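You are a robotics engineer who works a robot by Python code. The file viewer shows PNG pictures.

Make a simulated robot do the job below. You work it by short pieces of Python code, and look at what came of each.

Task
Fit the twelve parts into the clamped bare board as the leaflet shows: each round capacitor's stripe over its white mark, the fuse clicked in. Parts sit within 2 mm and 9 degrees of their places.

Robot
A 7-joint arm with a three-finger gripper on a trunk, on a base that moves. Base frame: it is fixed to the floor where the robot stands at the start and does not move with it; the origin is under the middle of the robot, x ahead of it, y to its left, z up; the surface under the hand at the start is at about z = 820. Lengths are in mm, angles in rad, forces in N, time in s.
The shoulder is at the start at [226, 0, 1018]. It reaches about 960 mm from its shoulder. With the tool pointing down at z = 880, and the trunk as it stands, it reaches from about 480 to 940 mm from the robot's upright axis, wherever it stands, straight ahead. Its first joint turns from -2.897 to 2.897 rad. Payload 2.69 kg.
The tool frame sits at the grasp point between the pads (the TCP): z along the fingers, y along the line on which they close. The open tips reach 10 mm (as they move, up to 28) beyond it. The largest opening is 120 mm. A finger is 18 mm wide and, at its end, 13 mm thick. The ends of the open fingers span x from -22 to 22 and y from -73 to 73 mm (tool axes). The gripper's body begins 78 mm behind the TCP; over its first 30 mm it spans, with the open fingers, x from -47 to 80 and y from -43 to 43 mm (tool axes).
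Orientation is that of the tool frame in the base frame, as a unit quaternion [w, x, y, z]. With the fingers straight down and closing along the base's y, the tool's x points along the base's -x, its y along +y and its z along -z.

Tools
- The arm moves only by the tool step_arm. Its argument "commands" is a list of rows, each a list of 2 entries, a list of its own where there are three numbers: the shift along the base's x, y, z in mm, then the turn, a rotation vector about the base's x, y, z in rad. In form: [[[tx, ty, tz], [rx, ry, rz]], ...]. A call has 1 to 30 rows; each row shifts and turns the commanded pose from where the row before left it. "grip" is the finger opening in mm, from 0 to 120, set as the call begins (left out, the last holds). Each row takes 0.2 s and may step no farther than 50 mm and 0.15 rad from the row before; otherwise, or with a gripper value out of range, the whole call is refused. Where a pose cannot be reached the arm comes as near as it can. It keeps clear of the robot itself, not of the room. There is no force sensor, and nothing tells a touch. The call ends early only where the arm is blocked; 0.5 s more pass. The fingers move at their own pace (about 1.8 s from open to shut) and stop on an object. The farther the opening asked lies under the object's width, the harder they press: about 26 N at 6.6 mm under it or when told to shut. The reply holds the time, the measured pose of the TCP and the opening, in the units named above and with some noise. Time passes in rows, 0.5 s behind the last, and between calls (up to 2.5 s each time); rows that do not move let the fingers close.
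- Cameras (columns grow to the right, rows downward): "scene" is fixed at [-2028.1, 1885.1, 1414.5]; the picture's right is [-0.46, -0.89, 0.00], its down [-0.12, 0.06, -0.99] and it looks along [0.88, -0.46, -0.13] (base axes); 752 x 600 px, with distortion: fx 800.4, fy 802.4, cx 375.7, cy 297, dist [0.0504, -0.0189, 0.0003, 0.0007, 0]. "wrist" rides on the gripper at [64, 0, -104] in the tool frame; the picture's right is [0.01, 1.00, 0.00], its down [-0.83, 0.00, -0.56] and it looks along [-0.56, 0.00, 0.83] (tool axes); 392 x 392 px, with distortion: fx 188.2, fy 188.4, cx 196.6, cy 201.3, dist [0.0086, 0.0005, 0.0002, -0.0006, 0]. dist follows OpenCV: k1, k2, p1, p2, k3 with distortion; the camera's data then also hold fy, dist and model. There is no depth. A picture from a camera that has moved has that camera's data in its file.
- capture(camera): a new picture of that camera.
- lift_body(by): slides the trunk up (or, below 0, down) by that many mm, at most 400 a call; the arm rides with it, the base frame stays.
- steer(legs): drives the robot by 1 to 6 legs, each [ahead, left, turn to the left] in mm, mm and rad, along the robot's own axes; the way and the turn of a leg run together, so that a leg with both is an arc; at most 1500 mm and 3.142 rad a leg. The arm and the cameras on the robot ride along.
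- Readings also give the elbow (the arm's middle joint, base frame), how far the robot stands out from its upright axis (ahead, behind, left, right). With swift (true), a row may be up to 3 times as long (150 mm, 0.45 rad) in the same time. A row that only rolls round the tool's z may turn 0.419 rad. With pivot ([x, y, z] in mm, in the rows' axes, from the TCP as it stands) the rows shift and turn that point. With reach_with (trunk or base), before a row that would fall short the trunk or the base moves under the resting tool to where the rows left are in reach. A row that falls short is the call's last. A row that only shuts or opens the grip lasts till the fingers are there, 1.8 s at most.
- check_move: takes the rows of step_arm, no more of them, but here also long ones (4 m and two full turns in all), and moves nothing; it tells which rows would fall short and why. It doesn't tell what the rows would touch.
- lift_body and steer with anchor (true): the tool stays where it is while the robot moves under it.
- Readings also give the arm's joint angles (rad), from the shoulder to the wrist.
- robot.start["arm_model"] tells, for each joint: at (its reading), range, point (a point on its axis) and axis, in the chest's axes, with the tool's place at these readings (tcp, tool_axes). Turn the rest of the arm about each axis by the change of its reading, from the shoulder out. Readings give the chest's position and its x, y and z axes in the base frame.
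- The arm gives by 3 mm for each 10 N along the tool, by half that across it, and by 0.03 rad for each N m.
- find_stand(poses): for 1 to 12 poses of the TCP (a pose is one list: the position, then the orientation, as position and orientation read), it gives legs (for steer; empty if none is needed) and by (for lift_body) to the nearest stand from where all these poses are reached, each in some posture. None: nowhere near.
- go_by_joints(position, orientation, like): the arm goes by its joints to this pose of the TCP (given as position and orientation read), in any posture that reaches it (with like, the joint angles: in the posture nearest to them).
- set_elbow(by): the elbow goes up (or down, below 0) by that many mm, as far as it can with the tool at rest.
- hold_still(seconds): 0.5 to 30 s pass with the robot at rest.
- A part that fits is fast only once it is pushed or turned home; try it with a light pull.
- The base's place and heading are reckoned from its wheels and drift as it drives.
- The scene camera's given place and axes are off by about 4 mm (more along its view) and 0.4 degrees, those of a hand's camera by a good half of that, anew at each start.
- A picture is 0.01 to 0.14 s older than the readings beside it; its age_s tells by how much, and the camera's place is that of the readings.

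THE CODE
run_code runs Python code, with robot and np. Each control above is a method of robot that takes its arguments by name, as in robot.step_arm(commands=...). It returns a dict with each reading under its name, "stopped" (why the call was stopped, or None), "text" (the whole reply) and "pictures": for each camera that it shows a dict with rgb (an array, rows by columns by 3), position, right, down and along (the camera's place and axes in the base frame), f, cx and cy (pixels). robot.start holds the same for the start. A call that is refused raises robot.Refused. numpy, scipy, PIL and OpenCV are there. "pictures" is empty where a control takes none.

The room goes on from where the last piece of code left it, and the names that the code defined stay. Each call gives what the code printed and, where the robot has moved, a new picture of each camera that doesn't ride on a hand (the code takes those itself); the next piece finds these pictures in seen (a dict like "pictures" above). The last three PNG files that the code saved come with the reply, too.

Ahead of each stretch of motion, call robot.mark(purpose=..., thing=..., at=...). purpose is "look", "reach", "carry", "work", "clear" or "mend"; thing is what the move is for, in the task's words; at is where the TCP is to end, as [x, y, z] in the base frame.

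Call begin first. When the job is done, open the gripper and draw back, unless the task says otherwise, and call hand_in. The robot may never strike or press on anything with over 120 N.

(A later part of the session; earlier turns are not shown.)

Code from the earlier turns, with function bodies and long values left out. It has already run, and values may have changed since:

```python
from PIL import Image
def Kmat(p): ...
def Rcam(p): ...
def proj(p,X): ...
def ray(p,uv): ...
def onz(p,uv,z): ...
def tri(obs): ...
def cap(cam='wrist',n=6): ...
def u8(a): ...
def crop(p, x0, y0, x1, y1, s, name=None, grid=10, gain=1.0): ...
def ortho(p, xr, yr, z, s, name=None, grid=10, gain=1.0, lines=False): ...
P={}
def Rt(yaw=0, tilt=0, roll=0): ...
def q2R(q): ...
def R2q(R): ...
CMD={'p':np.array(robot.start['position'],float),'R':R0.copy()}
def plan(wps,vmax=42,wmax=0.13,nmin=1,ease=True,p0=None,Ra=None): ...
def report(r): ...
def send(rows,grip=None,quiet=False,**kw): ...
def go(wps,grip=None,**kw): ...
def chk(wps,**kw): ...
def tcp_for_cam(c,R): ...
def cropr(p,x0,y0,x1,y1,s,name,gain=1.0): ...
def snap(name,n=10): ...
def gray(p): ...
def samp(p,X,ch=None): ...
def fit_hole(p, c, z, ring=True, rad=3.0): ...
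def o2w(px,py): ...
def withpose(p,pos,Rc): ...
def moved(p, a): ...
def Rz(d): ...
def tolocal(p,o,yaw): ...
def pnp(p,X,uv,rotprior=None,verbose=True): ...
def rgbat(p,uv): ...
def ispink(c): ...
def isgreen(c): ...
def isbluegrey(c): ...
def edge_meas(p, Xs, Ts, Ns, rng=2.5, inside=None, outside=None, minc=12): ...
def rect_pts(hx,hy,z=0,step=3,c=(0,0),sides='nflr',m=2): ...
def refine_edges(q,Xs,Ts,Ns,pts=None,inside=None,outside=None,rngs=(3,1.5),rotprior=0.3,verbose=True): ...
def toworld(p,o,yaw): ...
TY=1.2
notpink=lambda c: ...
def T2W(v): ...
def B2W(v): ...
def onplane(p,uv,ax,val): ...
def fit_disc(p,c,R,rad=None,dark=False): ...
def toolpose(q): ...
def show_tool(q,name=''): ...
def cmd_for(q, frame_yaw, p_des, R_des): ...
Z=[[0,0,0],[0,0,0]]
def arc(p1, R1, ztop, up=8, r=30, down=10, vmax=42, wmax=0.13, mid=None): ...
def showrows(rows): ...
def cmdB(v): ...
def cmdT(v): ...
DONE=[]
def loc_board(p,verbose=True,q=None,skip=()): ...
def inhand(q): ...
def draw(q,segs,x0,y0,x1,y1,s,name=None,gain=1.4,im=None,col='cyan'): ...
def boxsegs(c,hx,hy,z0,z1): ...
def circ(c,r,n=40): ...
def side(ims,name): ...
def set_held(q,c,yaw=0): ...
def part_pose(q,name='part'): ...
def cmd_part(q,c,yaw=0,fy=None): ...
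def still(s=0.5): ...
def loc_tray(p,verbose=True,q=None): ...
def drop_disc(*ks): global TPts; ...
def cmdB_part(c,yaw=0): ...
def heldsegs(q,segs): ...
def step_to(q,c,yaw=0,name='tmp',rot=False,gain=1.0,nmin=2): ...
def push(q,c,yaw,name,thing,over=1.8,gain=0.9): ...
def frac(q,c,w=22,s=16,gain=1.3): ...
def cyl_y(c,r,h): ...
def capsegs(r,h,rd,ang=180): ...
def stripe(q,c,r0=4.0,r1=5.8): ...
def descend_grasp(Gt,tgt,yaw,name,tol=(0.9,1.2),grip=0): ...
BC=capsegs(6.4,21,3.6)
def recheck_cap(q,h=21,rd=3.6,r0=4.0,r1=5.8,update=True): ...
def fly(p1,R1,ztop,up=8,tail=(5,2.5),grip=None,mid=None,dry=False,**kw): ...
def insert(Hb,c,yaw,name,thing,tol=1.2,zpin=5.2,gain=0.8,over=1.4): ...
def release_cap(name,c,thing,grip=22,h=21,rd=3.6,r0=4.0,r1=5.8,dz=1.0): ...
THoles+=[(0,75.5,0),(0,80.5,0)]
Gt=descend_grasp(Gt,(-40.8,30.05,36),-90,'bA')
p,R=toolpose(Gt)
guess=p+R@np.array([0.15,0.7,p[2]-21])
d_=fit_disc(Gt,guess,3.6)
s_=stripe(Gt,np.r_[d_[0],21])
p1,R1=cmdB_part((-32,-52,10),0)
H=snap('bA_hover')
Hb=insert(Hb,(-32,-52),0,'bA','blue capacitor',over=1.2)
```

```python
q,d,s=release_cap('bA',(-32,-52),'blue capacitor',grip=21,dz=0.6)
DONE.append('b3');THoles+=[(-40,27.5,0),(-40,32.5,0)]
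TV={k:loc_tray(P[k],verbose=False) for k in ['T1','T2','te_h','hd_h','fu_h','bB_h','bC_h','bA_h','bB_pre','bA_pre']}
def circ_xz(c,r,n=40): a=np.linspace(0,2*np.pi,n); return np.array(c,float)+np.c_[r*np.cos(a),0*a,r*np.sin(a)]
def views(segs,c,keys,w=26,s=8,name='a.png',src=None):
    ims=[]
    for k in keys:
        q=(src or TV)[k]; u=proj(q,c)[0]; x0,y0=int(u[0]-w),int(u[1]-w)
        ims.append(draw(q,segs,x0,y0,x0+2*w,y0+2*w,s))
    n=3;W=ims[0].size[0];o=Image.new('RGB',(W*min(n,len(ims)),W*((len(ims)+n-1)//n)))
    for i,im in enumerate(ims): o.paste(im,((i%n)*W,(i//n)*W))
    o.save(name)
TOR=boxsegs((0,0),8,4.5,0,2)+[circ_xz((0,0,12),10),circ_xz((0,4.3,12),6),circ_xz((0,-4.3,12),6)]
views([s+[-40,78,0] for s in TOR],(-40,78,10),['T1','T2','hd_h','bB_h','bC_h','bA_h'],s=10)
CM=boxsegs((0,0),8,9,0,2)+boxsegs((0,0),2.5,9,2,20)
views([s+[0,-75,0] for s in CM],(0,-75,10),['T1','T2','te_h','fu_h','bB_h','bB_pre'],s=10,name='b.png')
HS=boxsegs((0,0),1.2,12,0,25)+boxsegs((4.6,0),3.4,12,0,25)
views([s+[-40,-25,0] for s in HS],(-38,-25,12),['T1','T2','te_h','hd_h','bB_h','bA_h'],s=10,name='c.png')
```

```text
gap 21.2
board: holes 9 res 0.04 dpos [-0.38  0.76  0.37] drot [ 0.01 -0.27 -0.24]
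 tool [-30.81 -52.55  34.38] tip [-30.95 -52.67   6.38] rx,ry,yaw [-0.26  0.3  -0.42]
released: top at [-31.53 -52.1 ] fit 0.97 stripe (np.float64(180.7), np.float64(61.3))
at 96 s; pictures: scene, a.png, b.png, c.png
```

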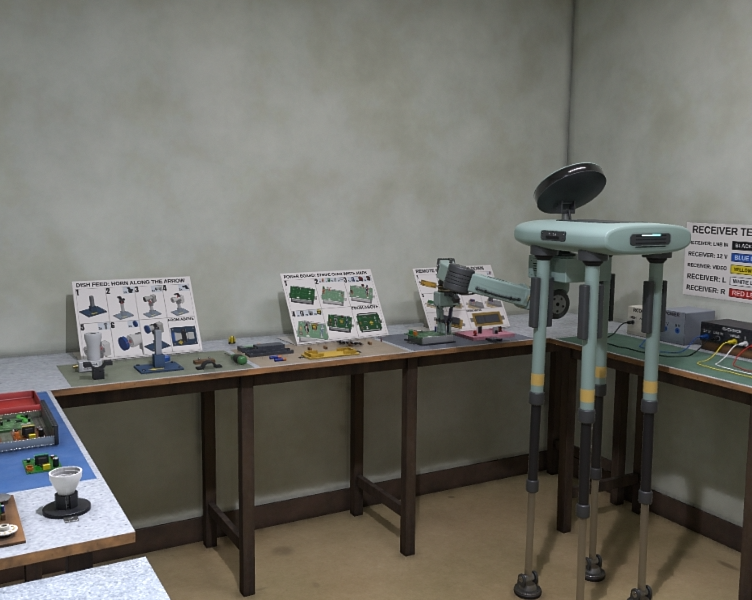

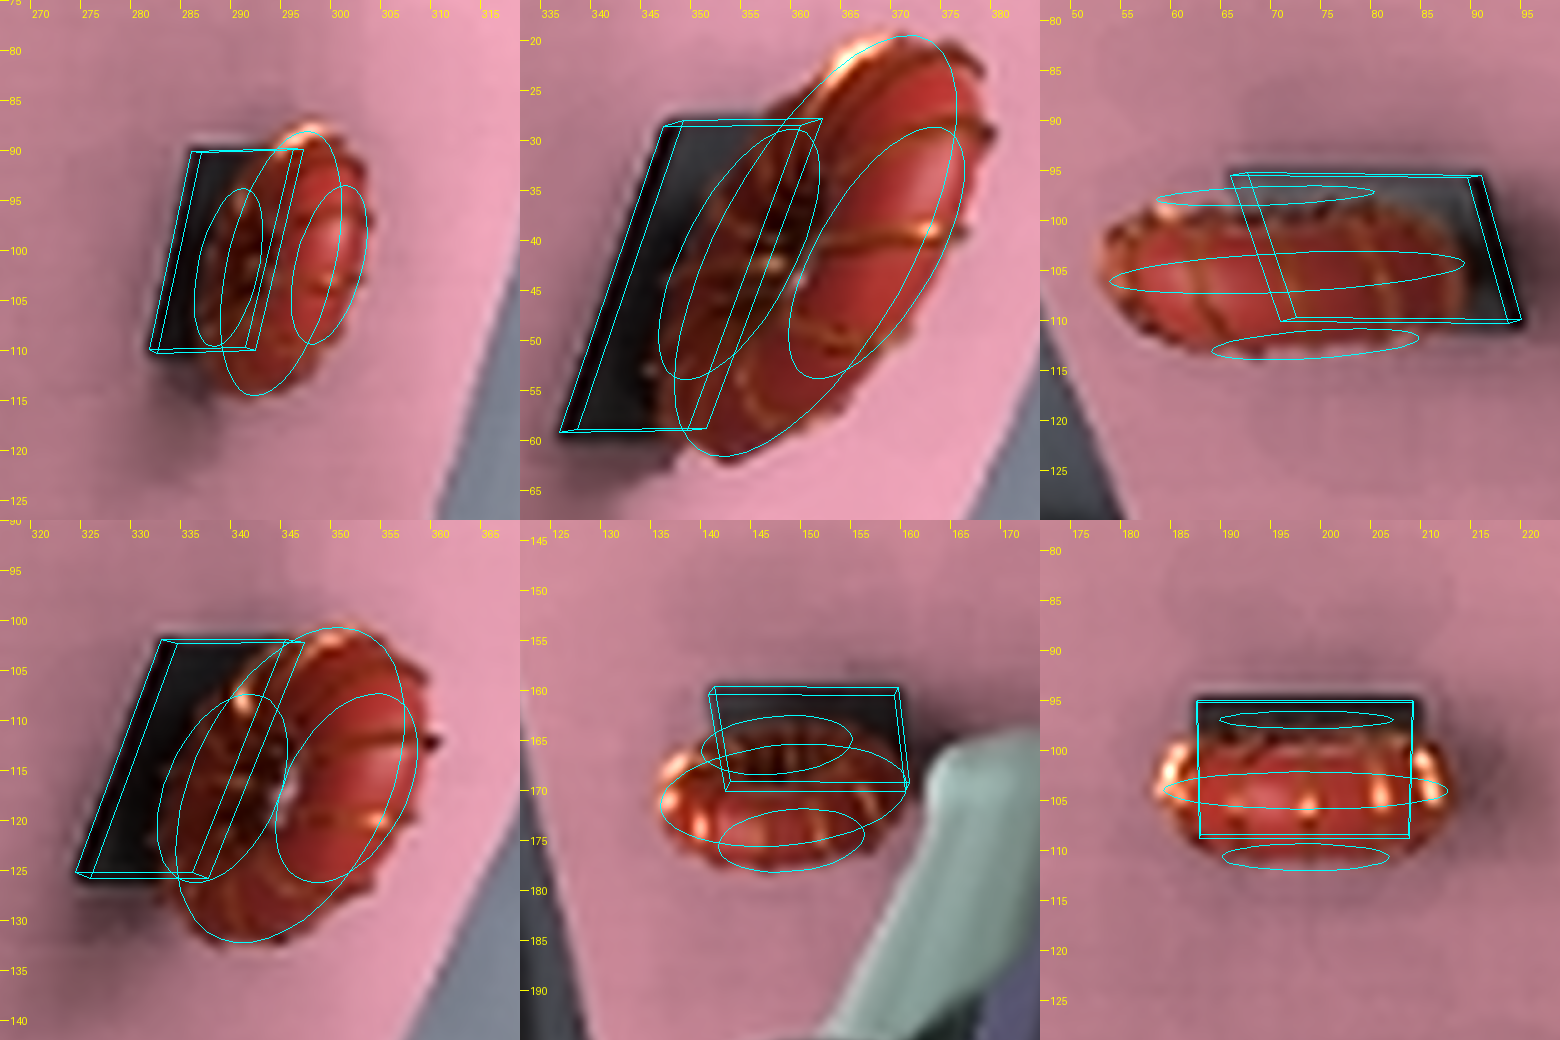

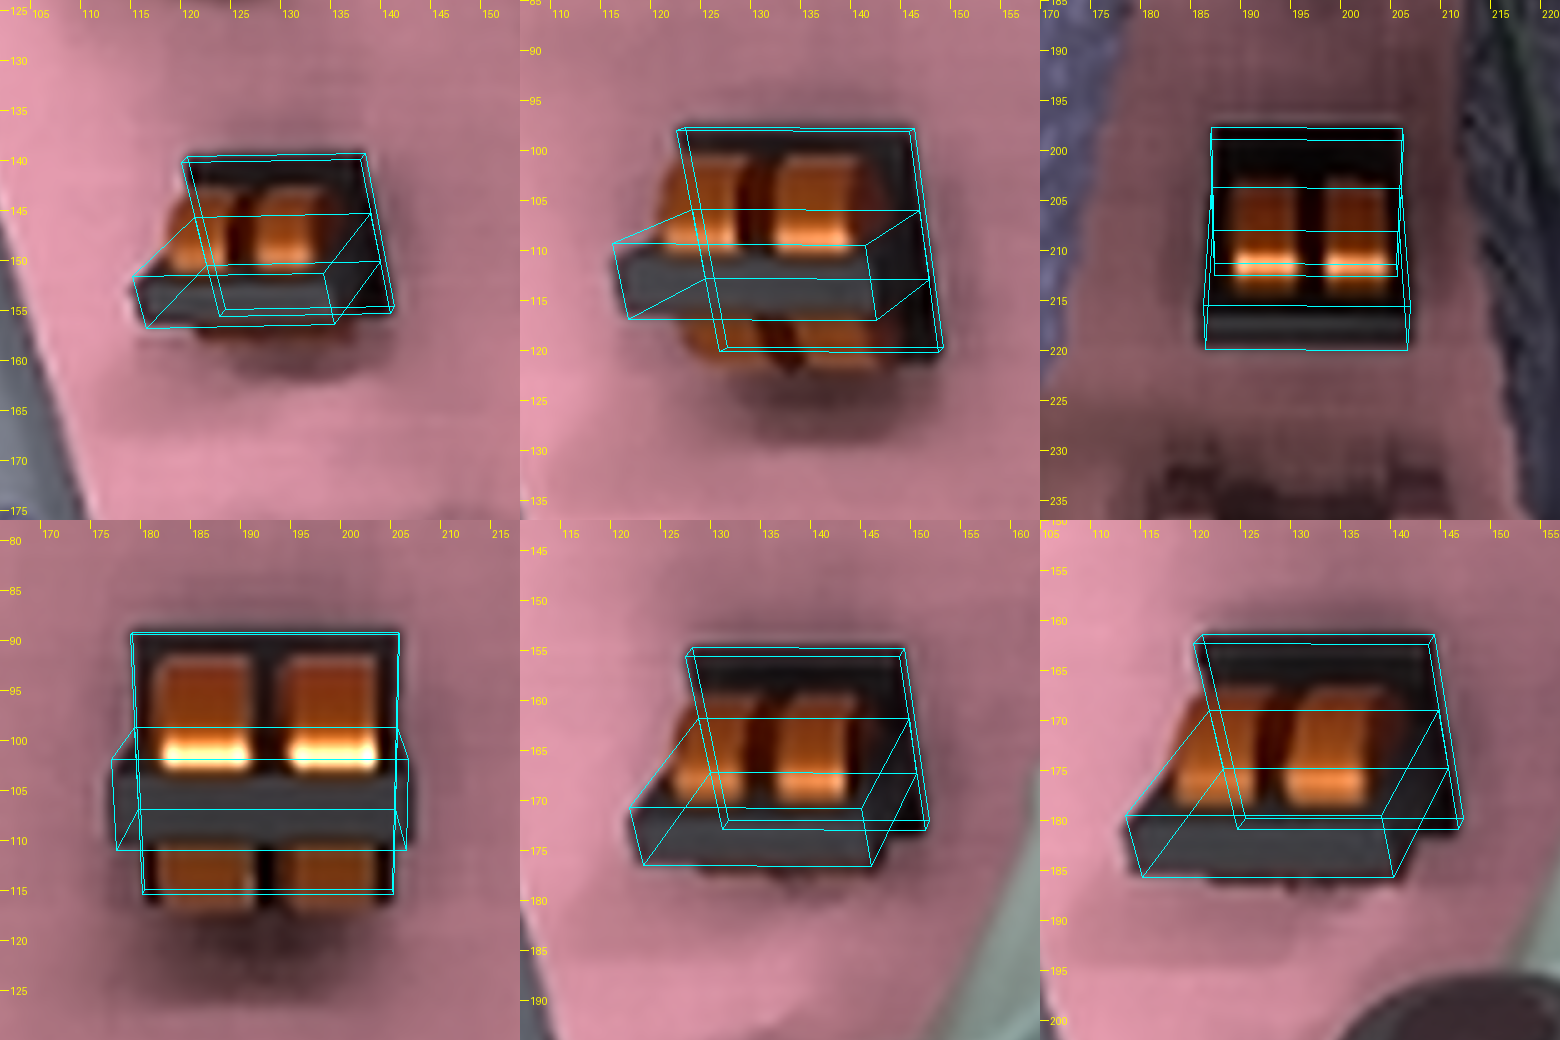

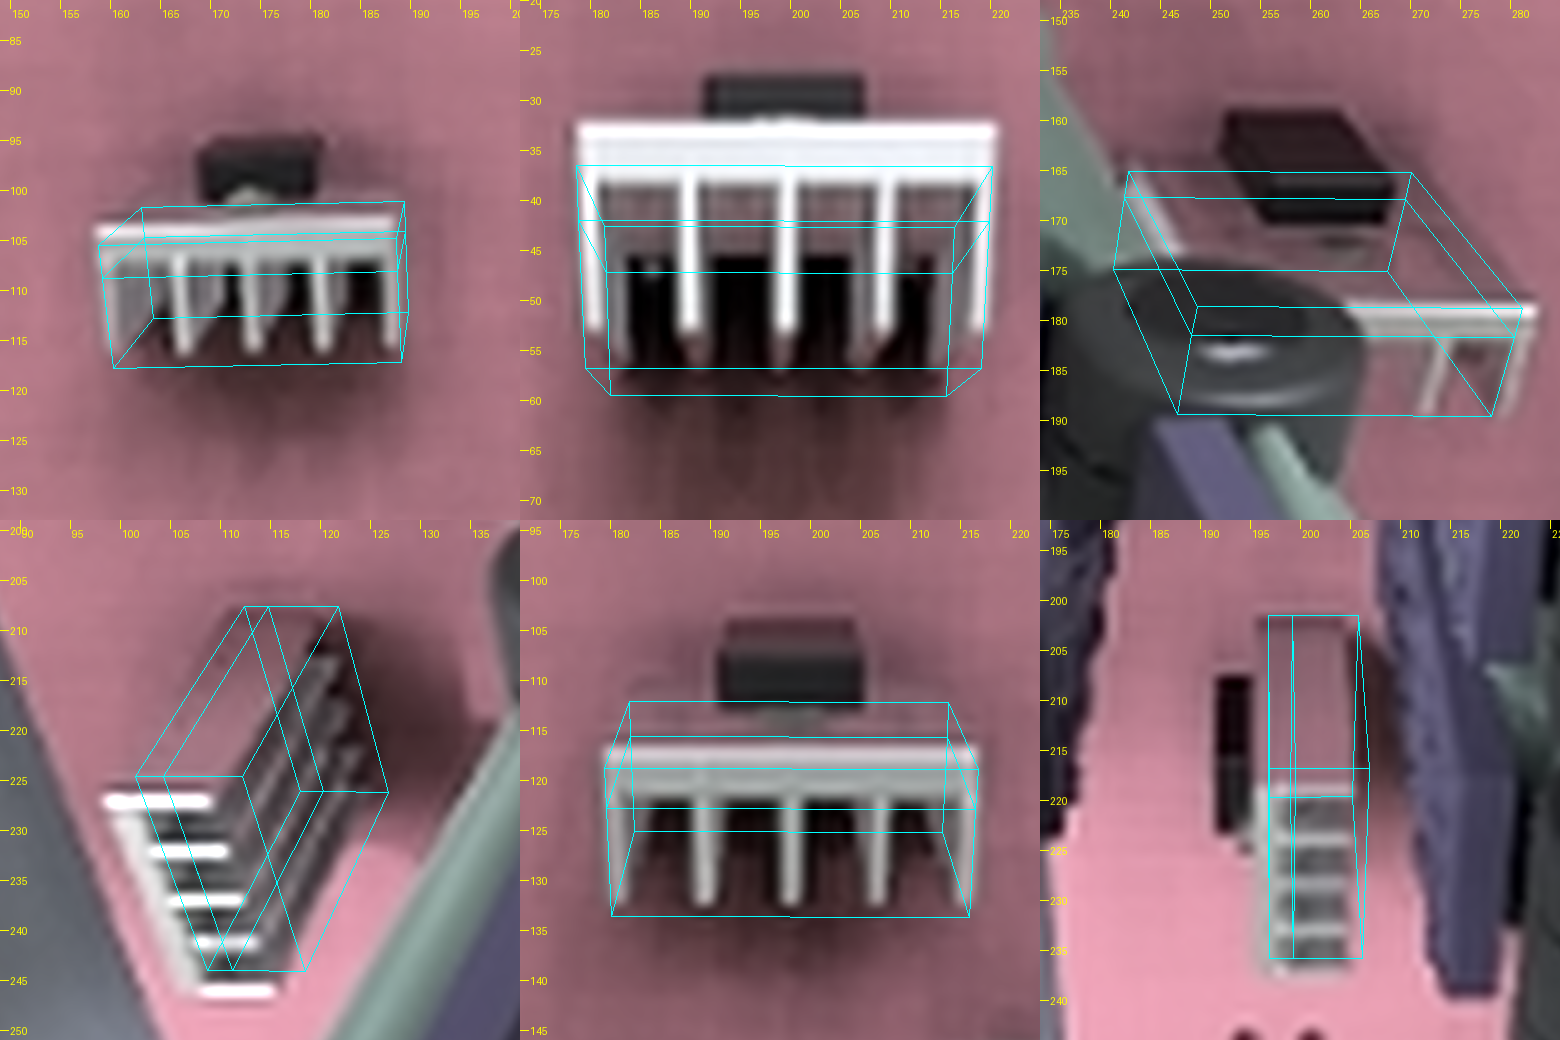

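```python
OFFT=np.array([1.2,-1.0,3.7])
robot.mark(purpose='reach',thing='red ring choke',at=[float(x) for x in cmdT((-40,78,33))])
r=fly(cmdT((-40,78,54)),Rt(TY),910,up=22)
G=snap('to_h');Gt=loc_tray(G);show_tool(Gt)
TOR=boxsegs((0,0),8,4.5,0,2)+[circ_xz((0,0,12),10.3),circ_xz((0,3.6,12),6.5),circ_xz((0,-3.6,12),6.5)]
draw(Gt,[s+[-40,78,0] for s in TOR],160,135,235,205,14,'c.png')
```

```text
10 [[625, 184, 890], [625, 184, 905], [625, 169, 909], [623, 136, 910], [622, 103, 910], [621, 71, 910], [619, 46, 902], [619, 44, 892], [619, 44, 887], [619, 44, 885]]
t 98.3 pos [618.1, 45.6, 885.8] err [-1.3  1.5  1. ] rot err deg [-0.23  0.11 -0.17] gap 21.2 stop None
  q [-1.23, 1.84, 1.426, 2.138, -1.878, -1.543, -0.939] elbow [373.7, 313.8, 1119.6] base [1.3, -1.2, -0.001] chest [125.7, 1.0, 1019.6]
tray: edges 186 holes 13 discs 0 res 0.13 dpos [ 1.52 -2.23  0.82] drot [ 0.04  0.02 -0.11] tool-cmd [ 0.24 -0.66  3.73]
 tool [-40.96  78.34  54.03] tip [-40.98  78.26  26.03] rx,ry,yaw [-0.17  0.04 -0.43]
at 98 s; pictures: scene, c.png
```

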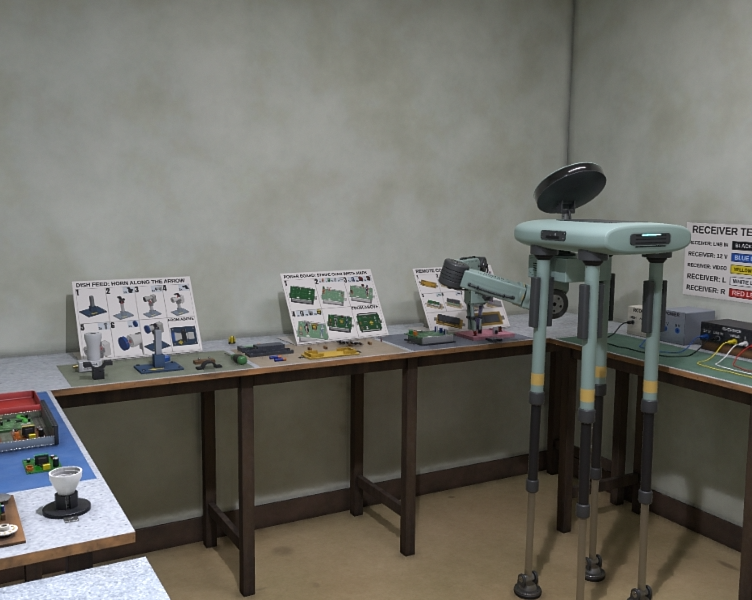

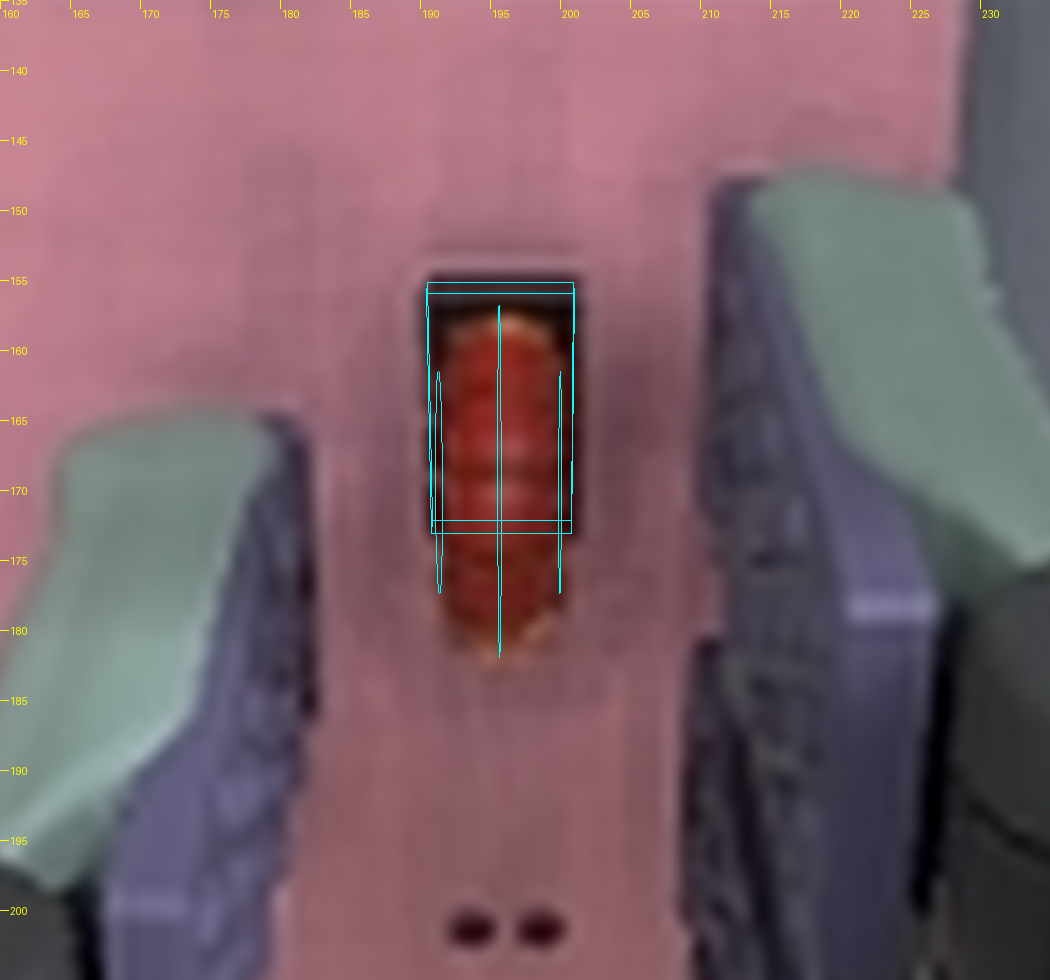

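```python
Gt=descend_grasp(Gt,(-40,78,32.8),0,'to',tol=(1.5,1.1))
p,R=toolpose(Gt);tip=p+28*R[:,2]
side([draw(loc_tray(P['to_pre'],verbose=False),[s+[-40,78,0] for s in TOR],177,150,215,200,18),draw(Gt,[s+[-40,tip[1],0] for s in TOR],177,150,215,200,18)],'c.png')
```

```text
tray: edges 169 holes 11 discs 0 res 0.06 dpos [ 1.24 -1.99  2.42] drot [ 0.06  0.07 -0.14] tool-cmd [ 0.94 -2.07  4.15]
pre tool [-39.3   76.59  33.22] tip [-39.23  76.75   5.22] rx,ry,yaw [ 0.32 -0.14  0.07]
trim [-0.8   1.23  0.  ]
t 100.1 pos [619.2, 45.5, 863.9] err [-0.3  0.5  0.8] rot err deg [ 0.06 -0.19 -0.25] gap 7.6 stop None
  q [-1.223, 1.815, 1.47, 2.154, -1.826, -1.518, -0.96] elbow [375.9, 318.1, 1111.8] base [1.3, -1.2, -0.001] chest [125.7, 1.0, 1019.6]
tray: edges 125 holes 11 discs 0 res 0.07 dpos [ 0.38 -2.19  0.9 ] drot [ 0.04 -0.21 -0.09] tool-cmd [ 1.04 -1.6   4.1 ]
grip tool [-39.97  78.3   32.67] tip [-39.79  78.46   4.67] rx,ry,yaw [ 0.31 -0.38  0.09]
at 100 s; pictures: scene, c.png
```

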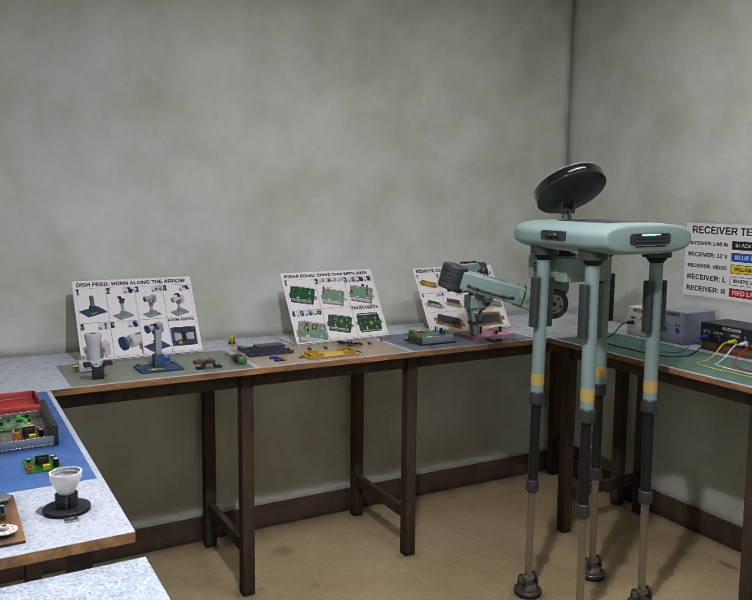

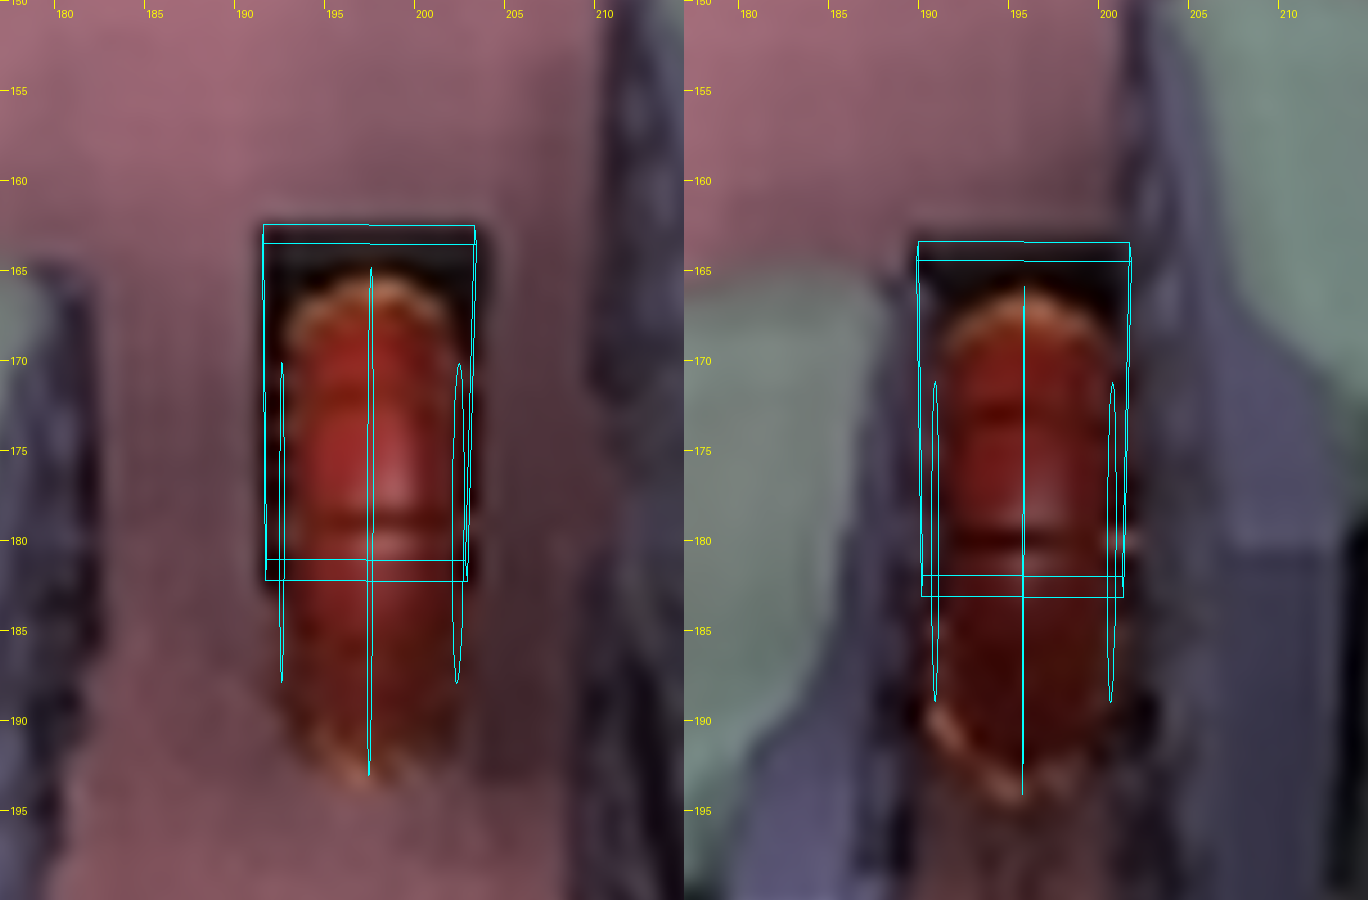

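```python
set_held(Gt,(-40.05,78.45,0),0.05)
p1,R1=cmdB_part((39,-18,10),-90)
robot.mark(purpose='carry',thing='red ring choke',at=[float(x) for x in p1-[0,0,10]])
r=fly(p1,R1,926,up=10,tail=(8,5,2.5))
H=snap('to_hover');Hb=loc_board(H);c,Rp=part_pose(Hb)
crop(Hb,0,0,392,300,4,'a.png',grid=20,gain=1.2)
draw(Hb,heldsegs(Hb,TOR),160,135,235,215,14,'b.png')
```

```text
held [ 3.000e-01 -3.000e-02  3.267e+01]
19 [[620, 45, 873], [620, 45, 894], [623, 53, 922], [629, 67, 926], [635, 81, 926], [641, 95, 926], [647, 109, 926], [653, 123, 926], [659, 137, 926], [665, 151, 926], [671, 165, 926], [677, 179, 926], [683, 193, 926], [689, 207, 924], [693, 219, 917], [694, 220, 905], [694, 220, 897], [694, 220, 892], [694, 220, 889]]
t 104.2 pos [694.2, 222.6, 890.3] err [0.1 2.4 0.8] rot err deg [-0.03  0.07 -0.08] gap 7.6 stop None
  q [-1.3, 1.679, 1.393, 1.695, -1.705, -1.726, 1.134] elbow [356.5, 335.4, 1062.3] base [1.3, -1.2, -0.001] chest [126.0, -0.2, 1019.5]
board: holes 12 res 0.06 dpos [1.64 0.02 1.42] drot [-0.07 -0.18 -0.05]
part [ 40.26 -17.21   9.8 ] rx,ry,yaw [ 2.200e-01 -7.000e-02 -9.021e+01] | tool-cmd [1.83 0.93 3.8 ]
at 104 s; pictures: scene, a.png, b.png
```

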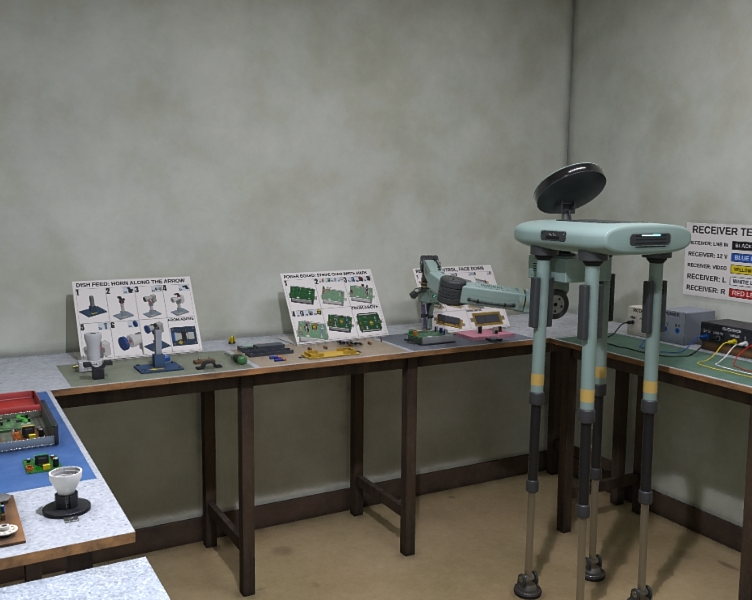

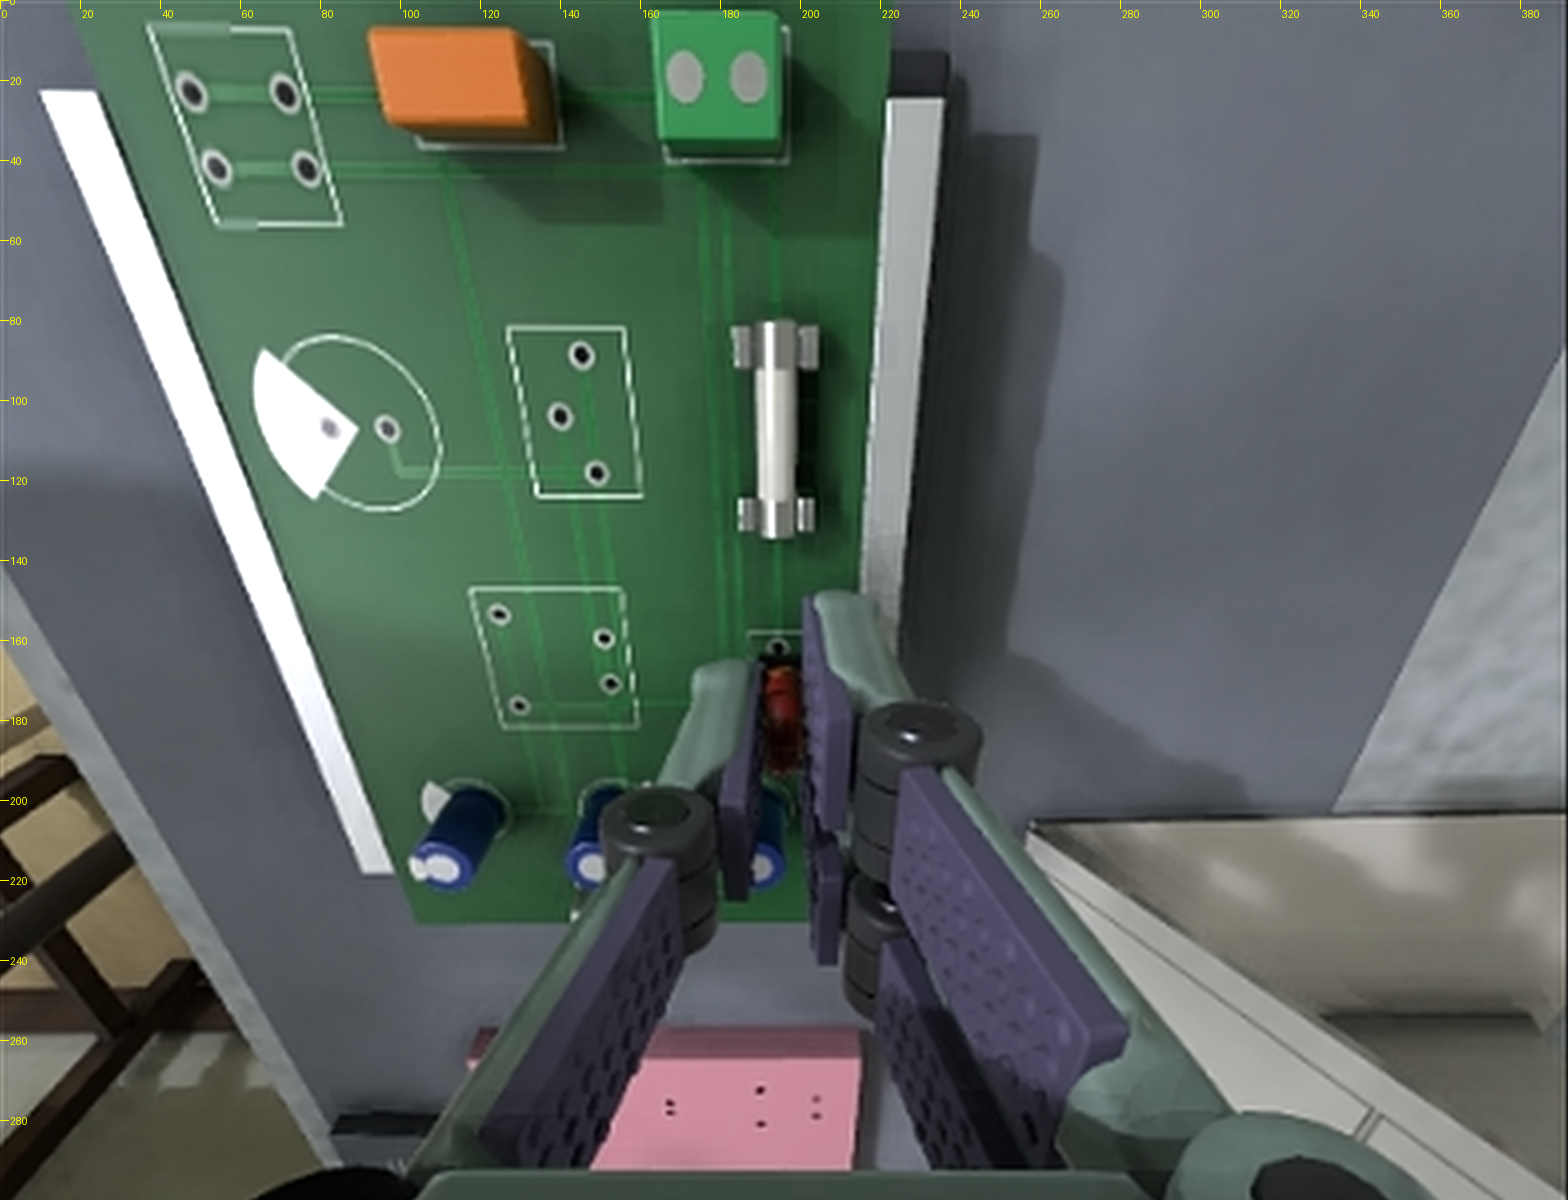

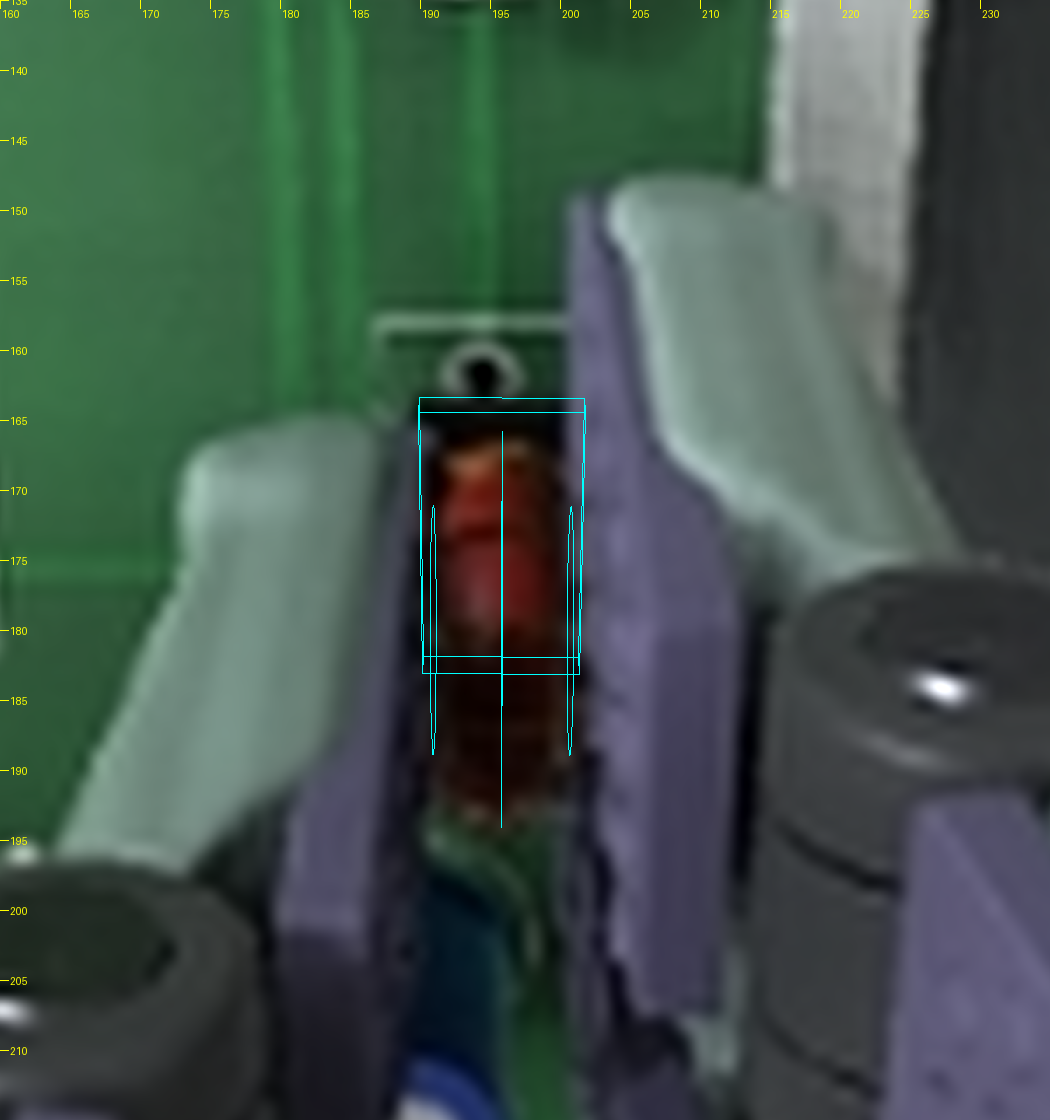

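```python
Hb=insert(Hb,(39,-18),-90,'to','red ring choke',over=1.3)
draw(Hb,heldsegs(Hb,TOR),160,135,235,215,14,'b.png')
```

```text
board: holes 12 res 0.04 dpos [ 2.44 -0.19  2.47] drot [-0.09 -0.22 -0.01]
part [ 38.65 -17.46   5.24] rx,ry,yaw [ 2.300e-01 -6.000e-02 -9.017e+01] | tool-cmd [1.12 1.34 3.84]
board: holes 11 res 0.05 dpos [ 1.38 -0.2   0.74] drot [ 0.05 -0.31 -0.11]
part [ 38.77 -18.23   0.19] rx,ry,yaw [  0.2    0.13 -90.18] | tool-cmd [0.87 0.92 5.33]
at 106 s; pictures: scene, b.png
```

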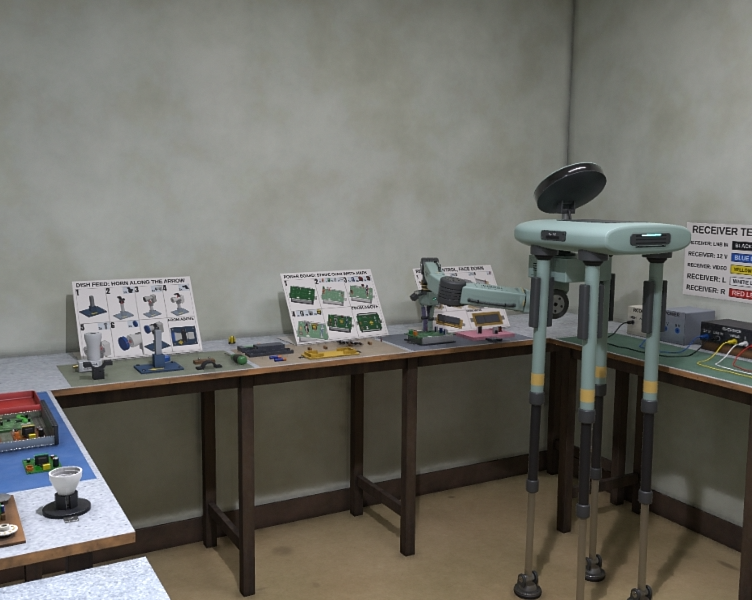

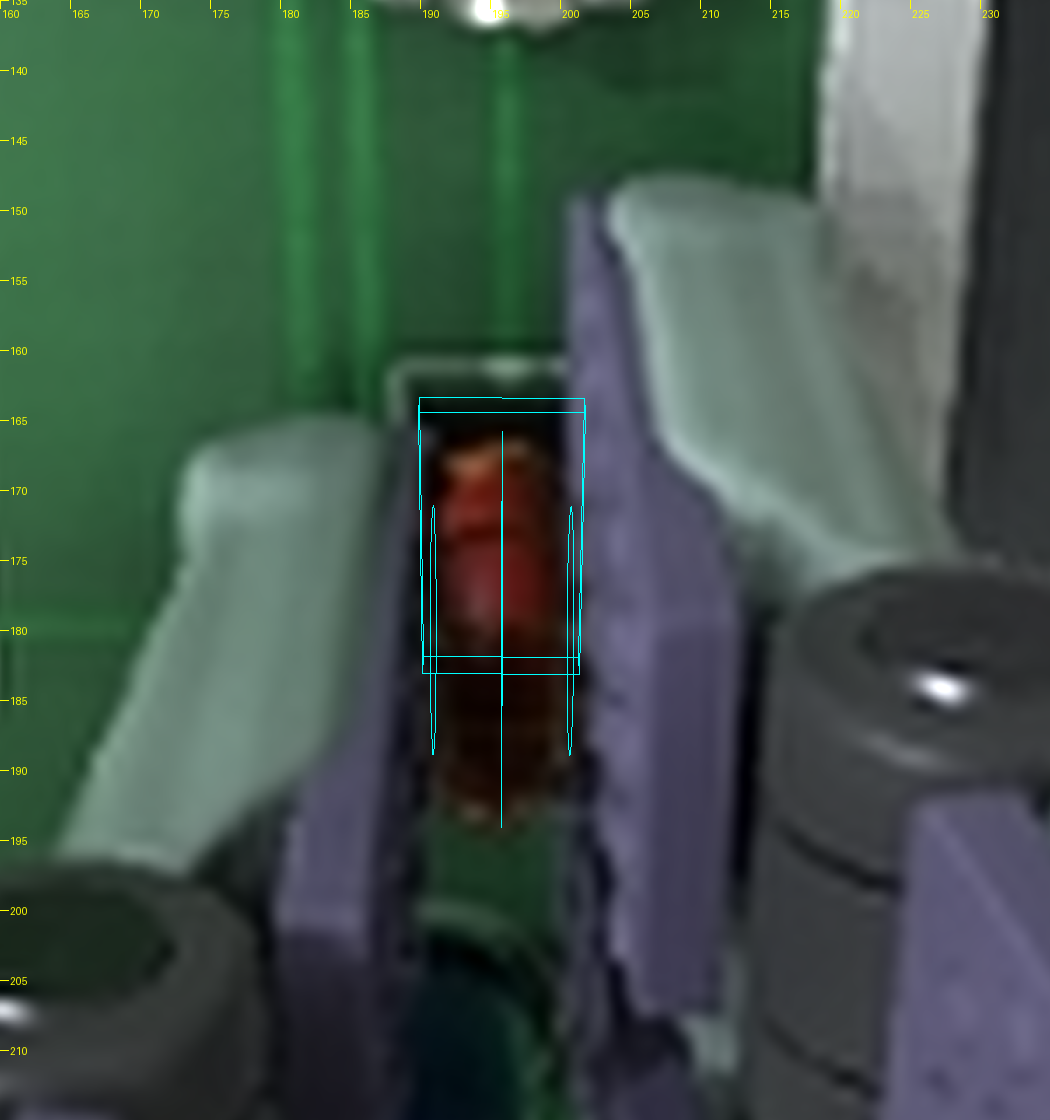

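```python
def release(name,thing,grip,dz=0.6):
    robot.mark(purpose='clear',thing=thing,at=[float(x) for x in CMD['p']+[0,0,25]])
    r=send([[[0,0,dz],[0,0,0]],Z],grip=grip,quiet=True); print('gap',r['finger_gap'])
    H=snap(name+'_open');q=loc_board(H);show_tool(q); return q
def place(segs,c,yaw=0): return [s@Rz(yaw).T+np.r_[c[:2],0] for s in segs]
q=release('to','red ring choke',20)
draw(q,place(TOR,(39,-18),-90),160,135,235,215,14,'b.png')
DONE.append('tor');THoles+=[(-46,78,0),(-34,78,0)]
OFFT=np.array([1.2,-1.6,3.9])
robot.mark(purpose='reach',thing='two-coil choke',at=[float(x) for x in cmdT((-6.5,-75,33))])
r=fly(cmdT((-6.5,-75,52)),Rt(TY),914,up=26,grip=28)
G=snap('cm_h');Gt=loc_tray(G);show_tool(Gt)
draw(Gt,place(CM,(0,-75)),155,135,240,210,14,'c.png')
```

```text
gap 20.6
board: holes 11 res 0.06 dpos [ 1.61 -0.99  0.48] drot [-0.07 -0.17 -0.05]
 tool [ 38.65 -18.43  31.83] tip [ 38.84 -18.56   3.83] rx,ry,yaw [  0.38  -0.27 -90.12]
18 [[694, 219, 888], [694, 219, 905], [692, 207, 913], [689, 180, 914], [686, 153, 914], [683, 127, 914], [680, 100, 914], [677, 73, 914], [674, 47, 914], [671, 20, 914], [668, -7, 914], [665, -33, 914], [662, -60, 914], [658, -87, 913], [656, -107, 902], [656, -108, 890], [656, -108, 885], [656, -108, 883]]
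t 111.1 pos [655.3, -105.8, 882.3] err [-0.7  1.7 -0.3] rot err deg [ 0.11  0.12 -0.05] gap 27.7 stop None
  q [-0.784, 1.878, 1.499, 1.977, -1.883, -1.515, -1.215] elbow [492.2, 214.2, 1124.9] base [1.3, -1.2, -0.001] chest [125.3, 0.3, 1016.9]
tray: edges 91 holes 12 discs 1 res 0.09 dpos [ 0.62 -3.03  0.2 ] drot [ 0.07 -0.12 -0.1 ] tool-cmd [ 0.83 -1.56  3.09]
 tool [ -6.87 -74.96  51.19] tip [ -6.89 -74.84  23.19] rx,ry,yaw [ 0.26  0.04 -0.26]
at 111 s; pictures: scene, b.png, c.png
```

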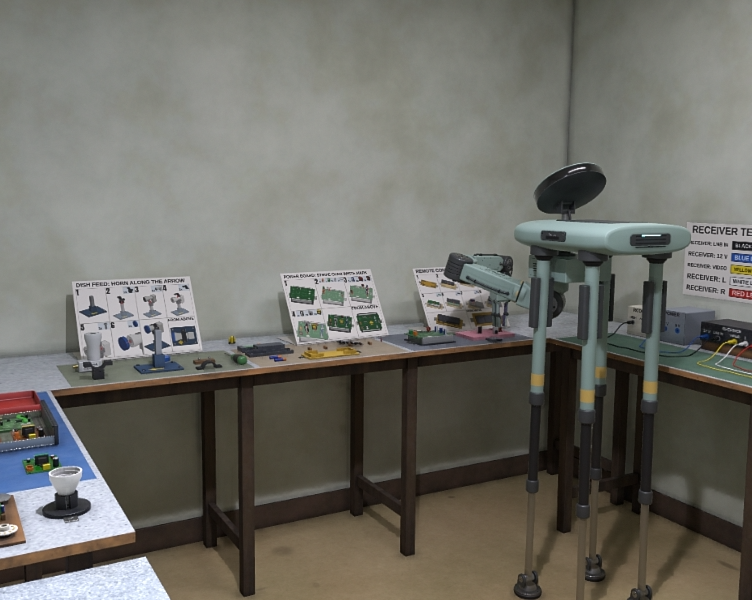

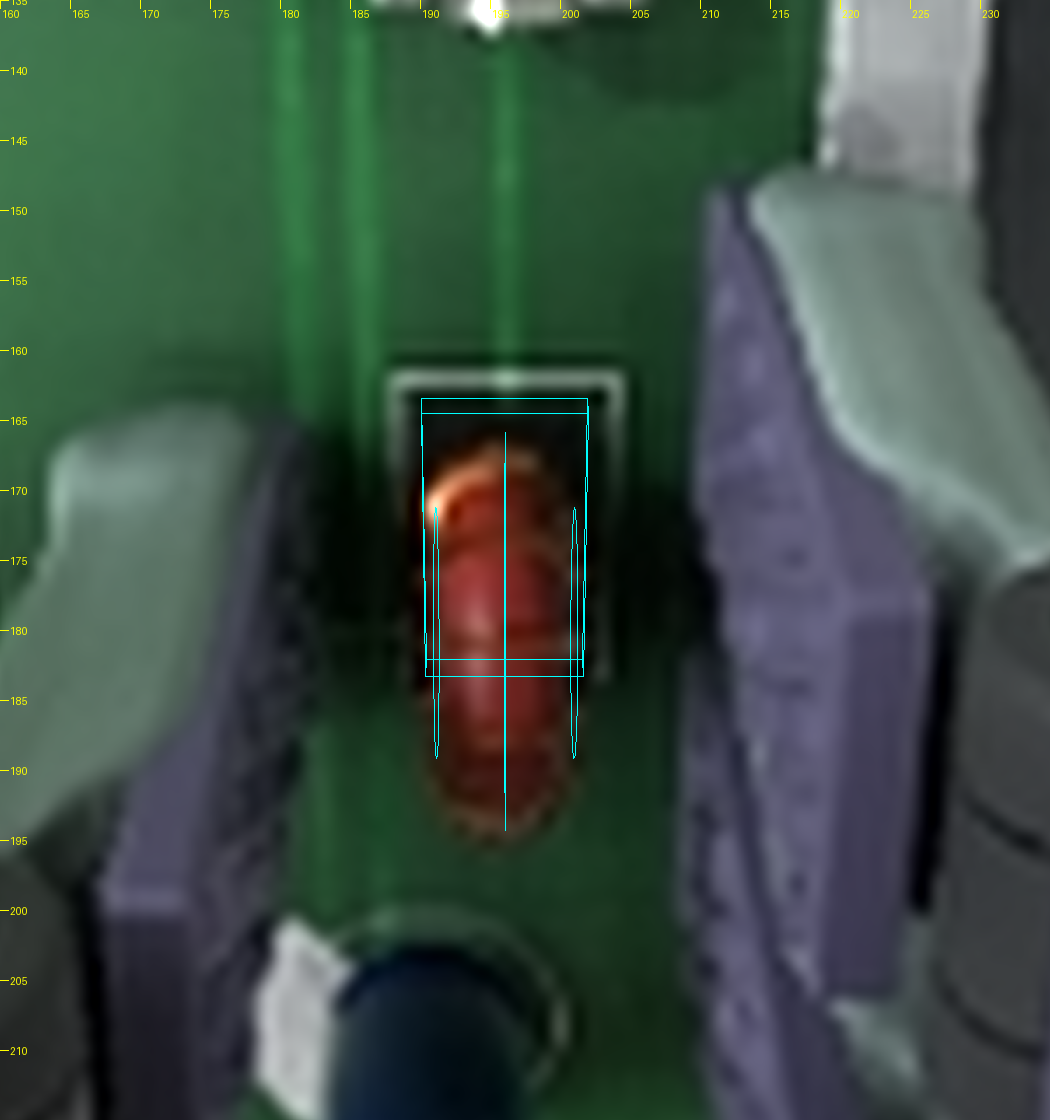

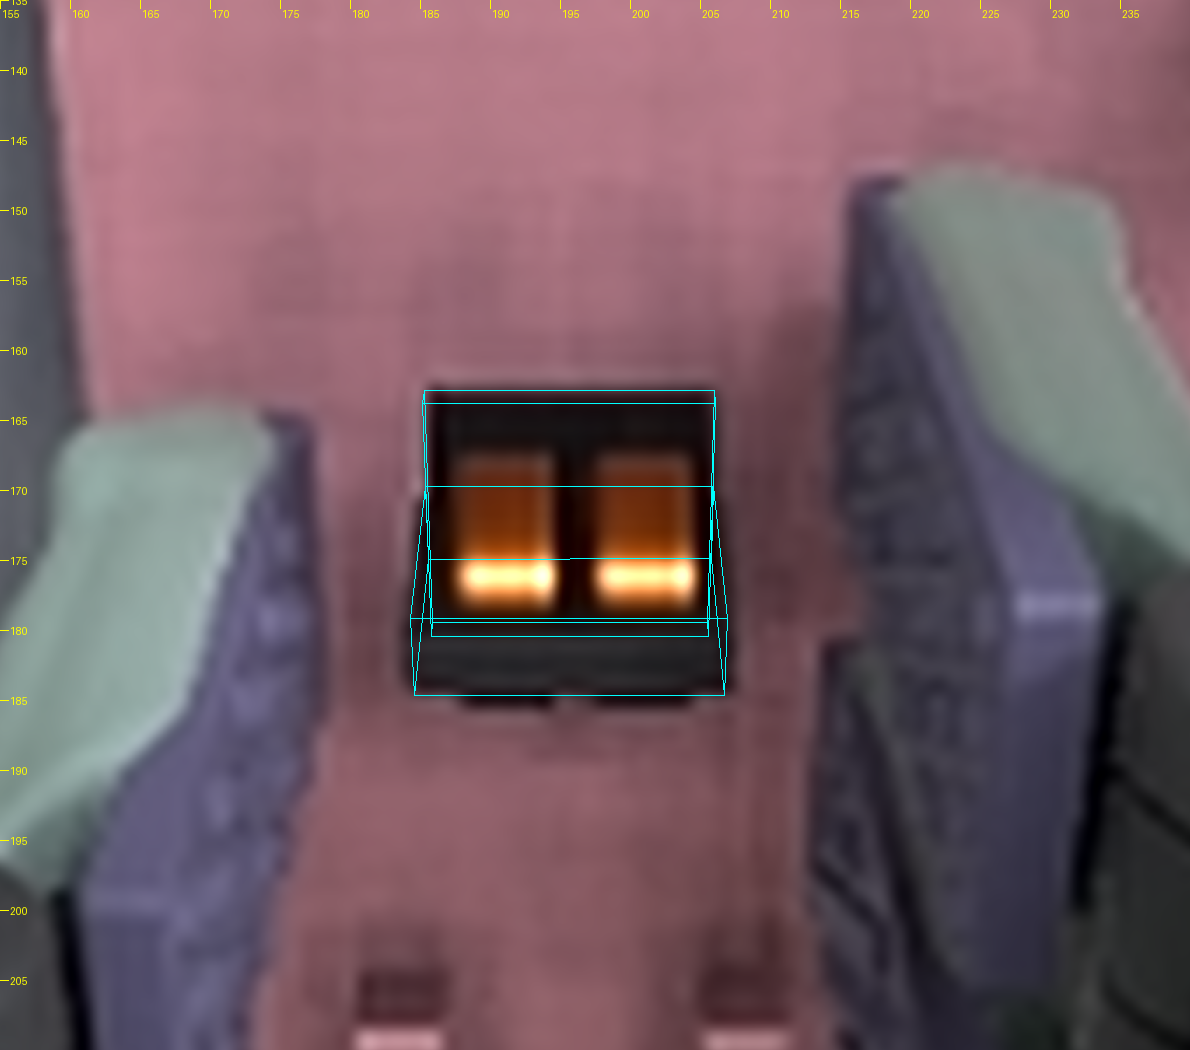

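```python
Gt=descend_grasp(Gt,(-6.5,-75,32.8),0,'cm',tol=(1.0,1.1),grip=10)
p,R=toolpose(Gt);tip=p+28*R[:,2]
side([draw(loc_tray(P['cm_pre'],verbose=False),place(CM,(0,-75)),177,160,215,205,18,gain=2),draw(Gt,place(CM,(0,tip[1])),177,160,215,205,18,gain=2)],'c.png')
```

```text
tray: edges 67 holes 10 discs 1 res 0.06 dpos [ 0.66 -2.28  0.6 ] drot [ 0.04 -0.11 -0.06] tool-cmd [-0.86 -2.02  4.37]
pre tool [ -8.19 -75.45  34.08] tip [ -8.09 -75.66   6.08] rx,ry,yaw [-0.43 -0.21 -0.3 ]
trim [1.58 0.7  0.  ]
t 112.8 pos [656.4, -104.3, 864.7] err [-1.6  2.6  1. ] rot err deg [-0.32 -0.07 -0.31] gap 17.8 stop None
  q [-0.789, 1.857, 1.534, 1.995, -1.85, -1.477, -1.218] elbow [494.8, 220.6, 1122.5] base [1.3, -1.2, -0.001] chest [126.9, -0.4, 1018.2]
tray: edges 81 holes 10 discs 1 res 0.09 dpos [ 0.44 -2.22  1.38] drot [ 0.1  -0.05 -0.07] tool-cmd [-0.52 -1.54  3.94]
grip tool [ -6.26 -74.31  33.14] tip [ -6.13 -74.52   5.15] rx,ry,yaw [-0.44 -0.27 -0.26]
at 113 s; pictures: scene, c.png
```

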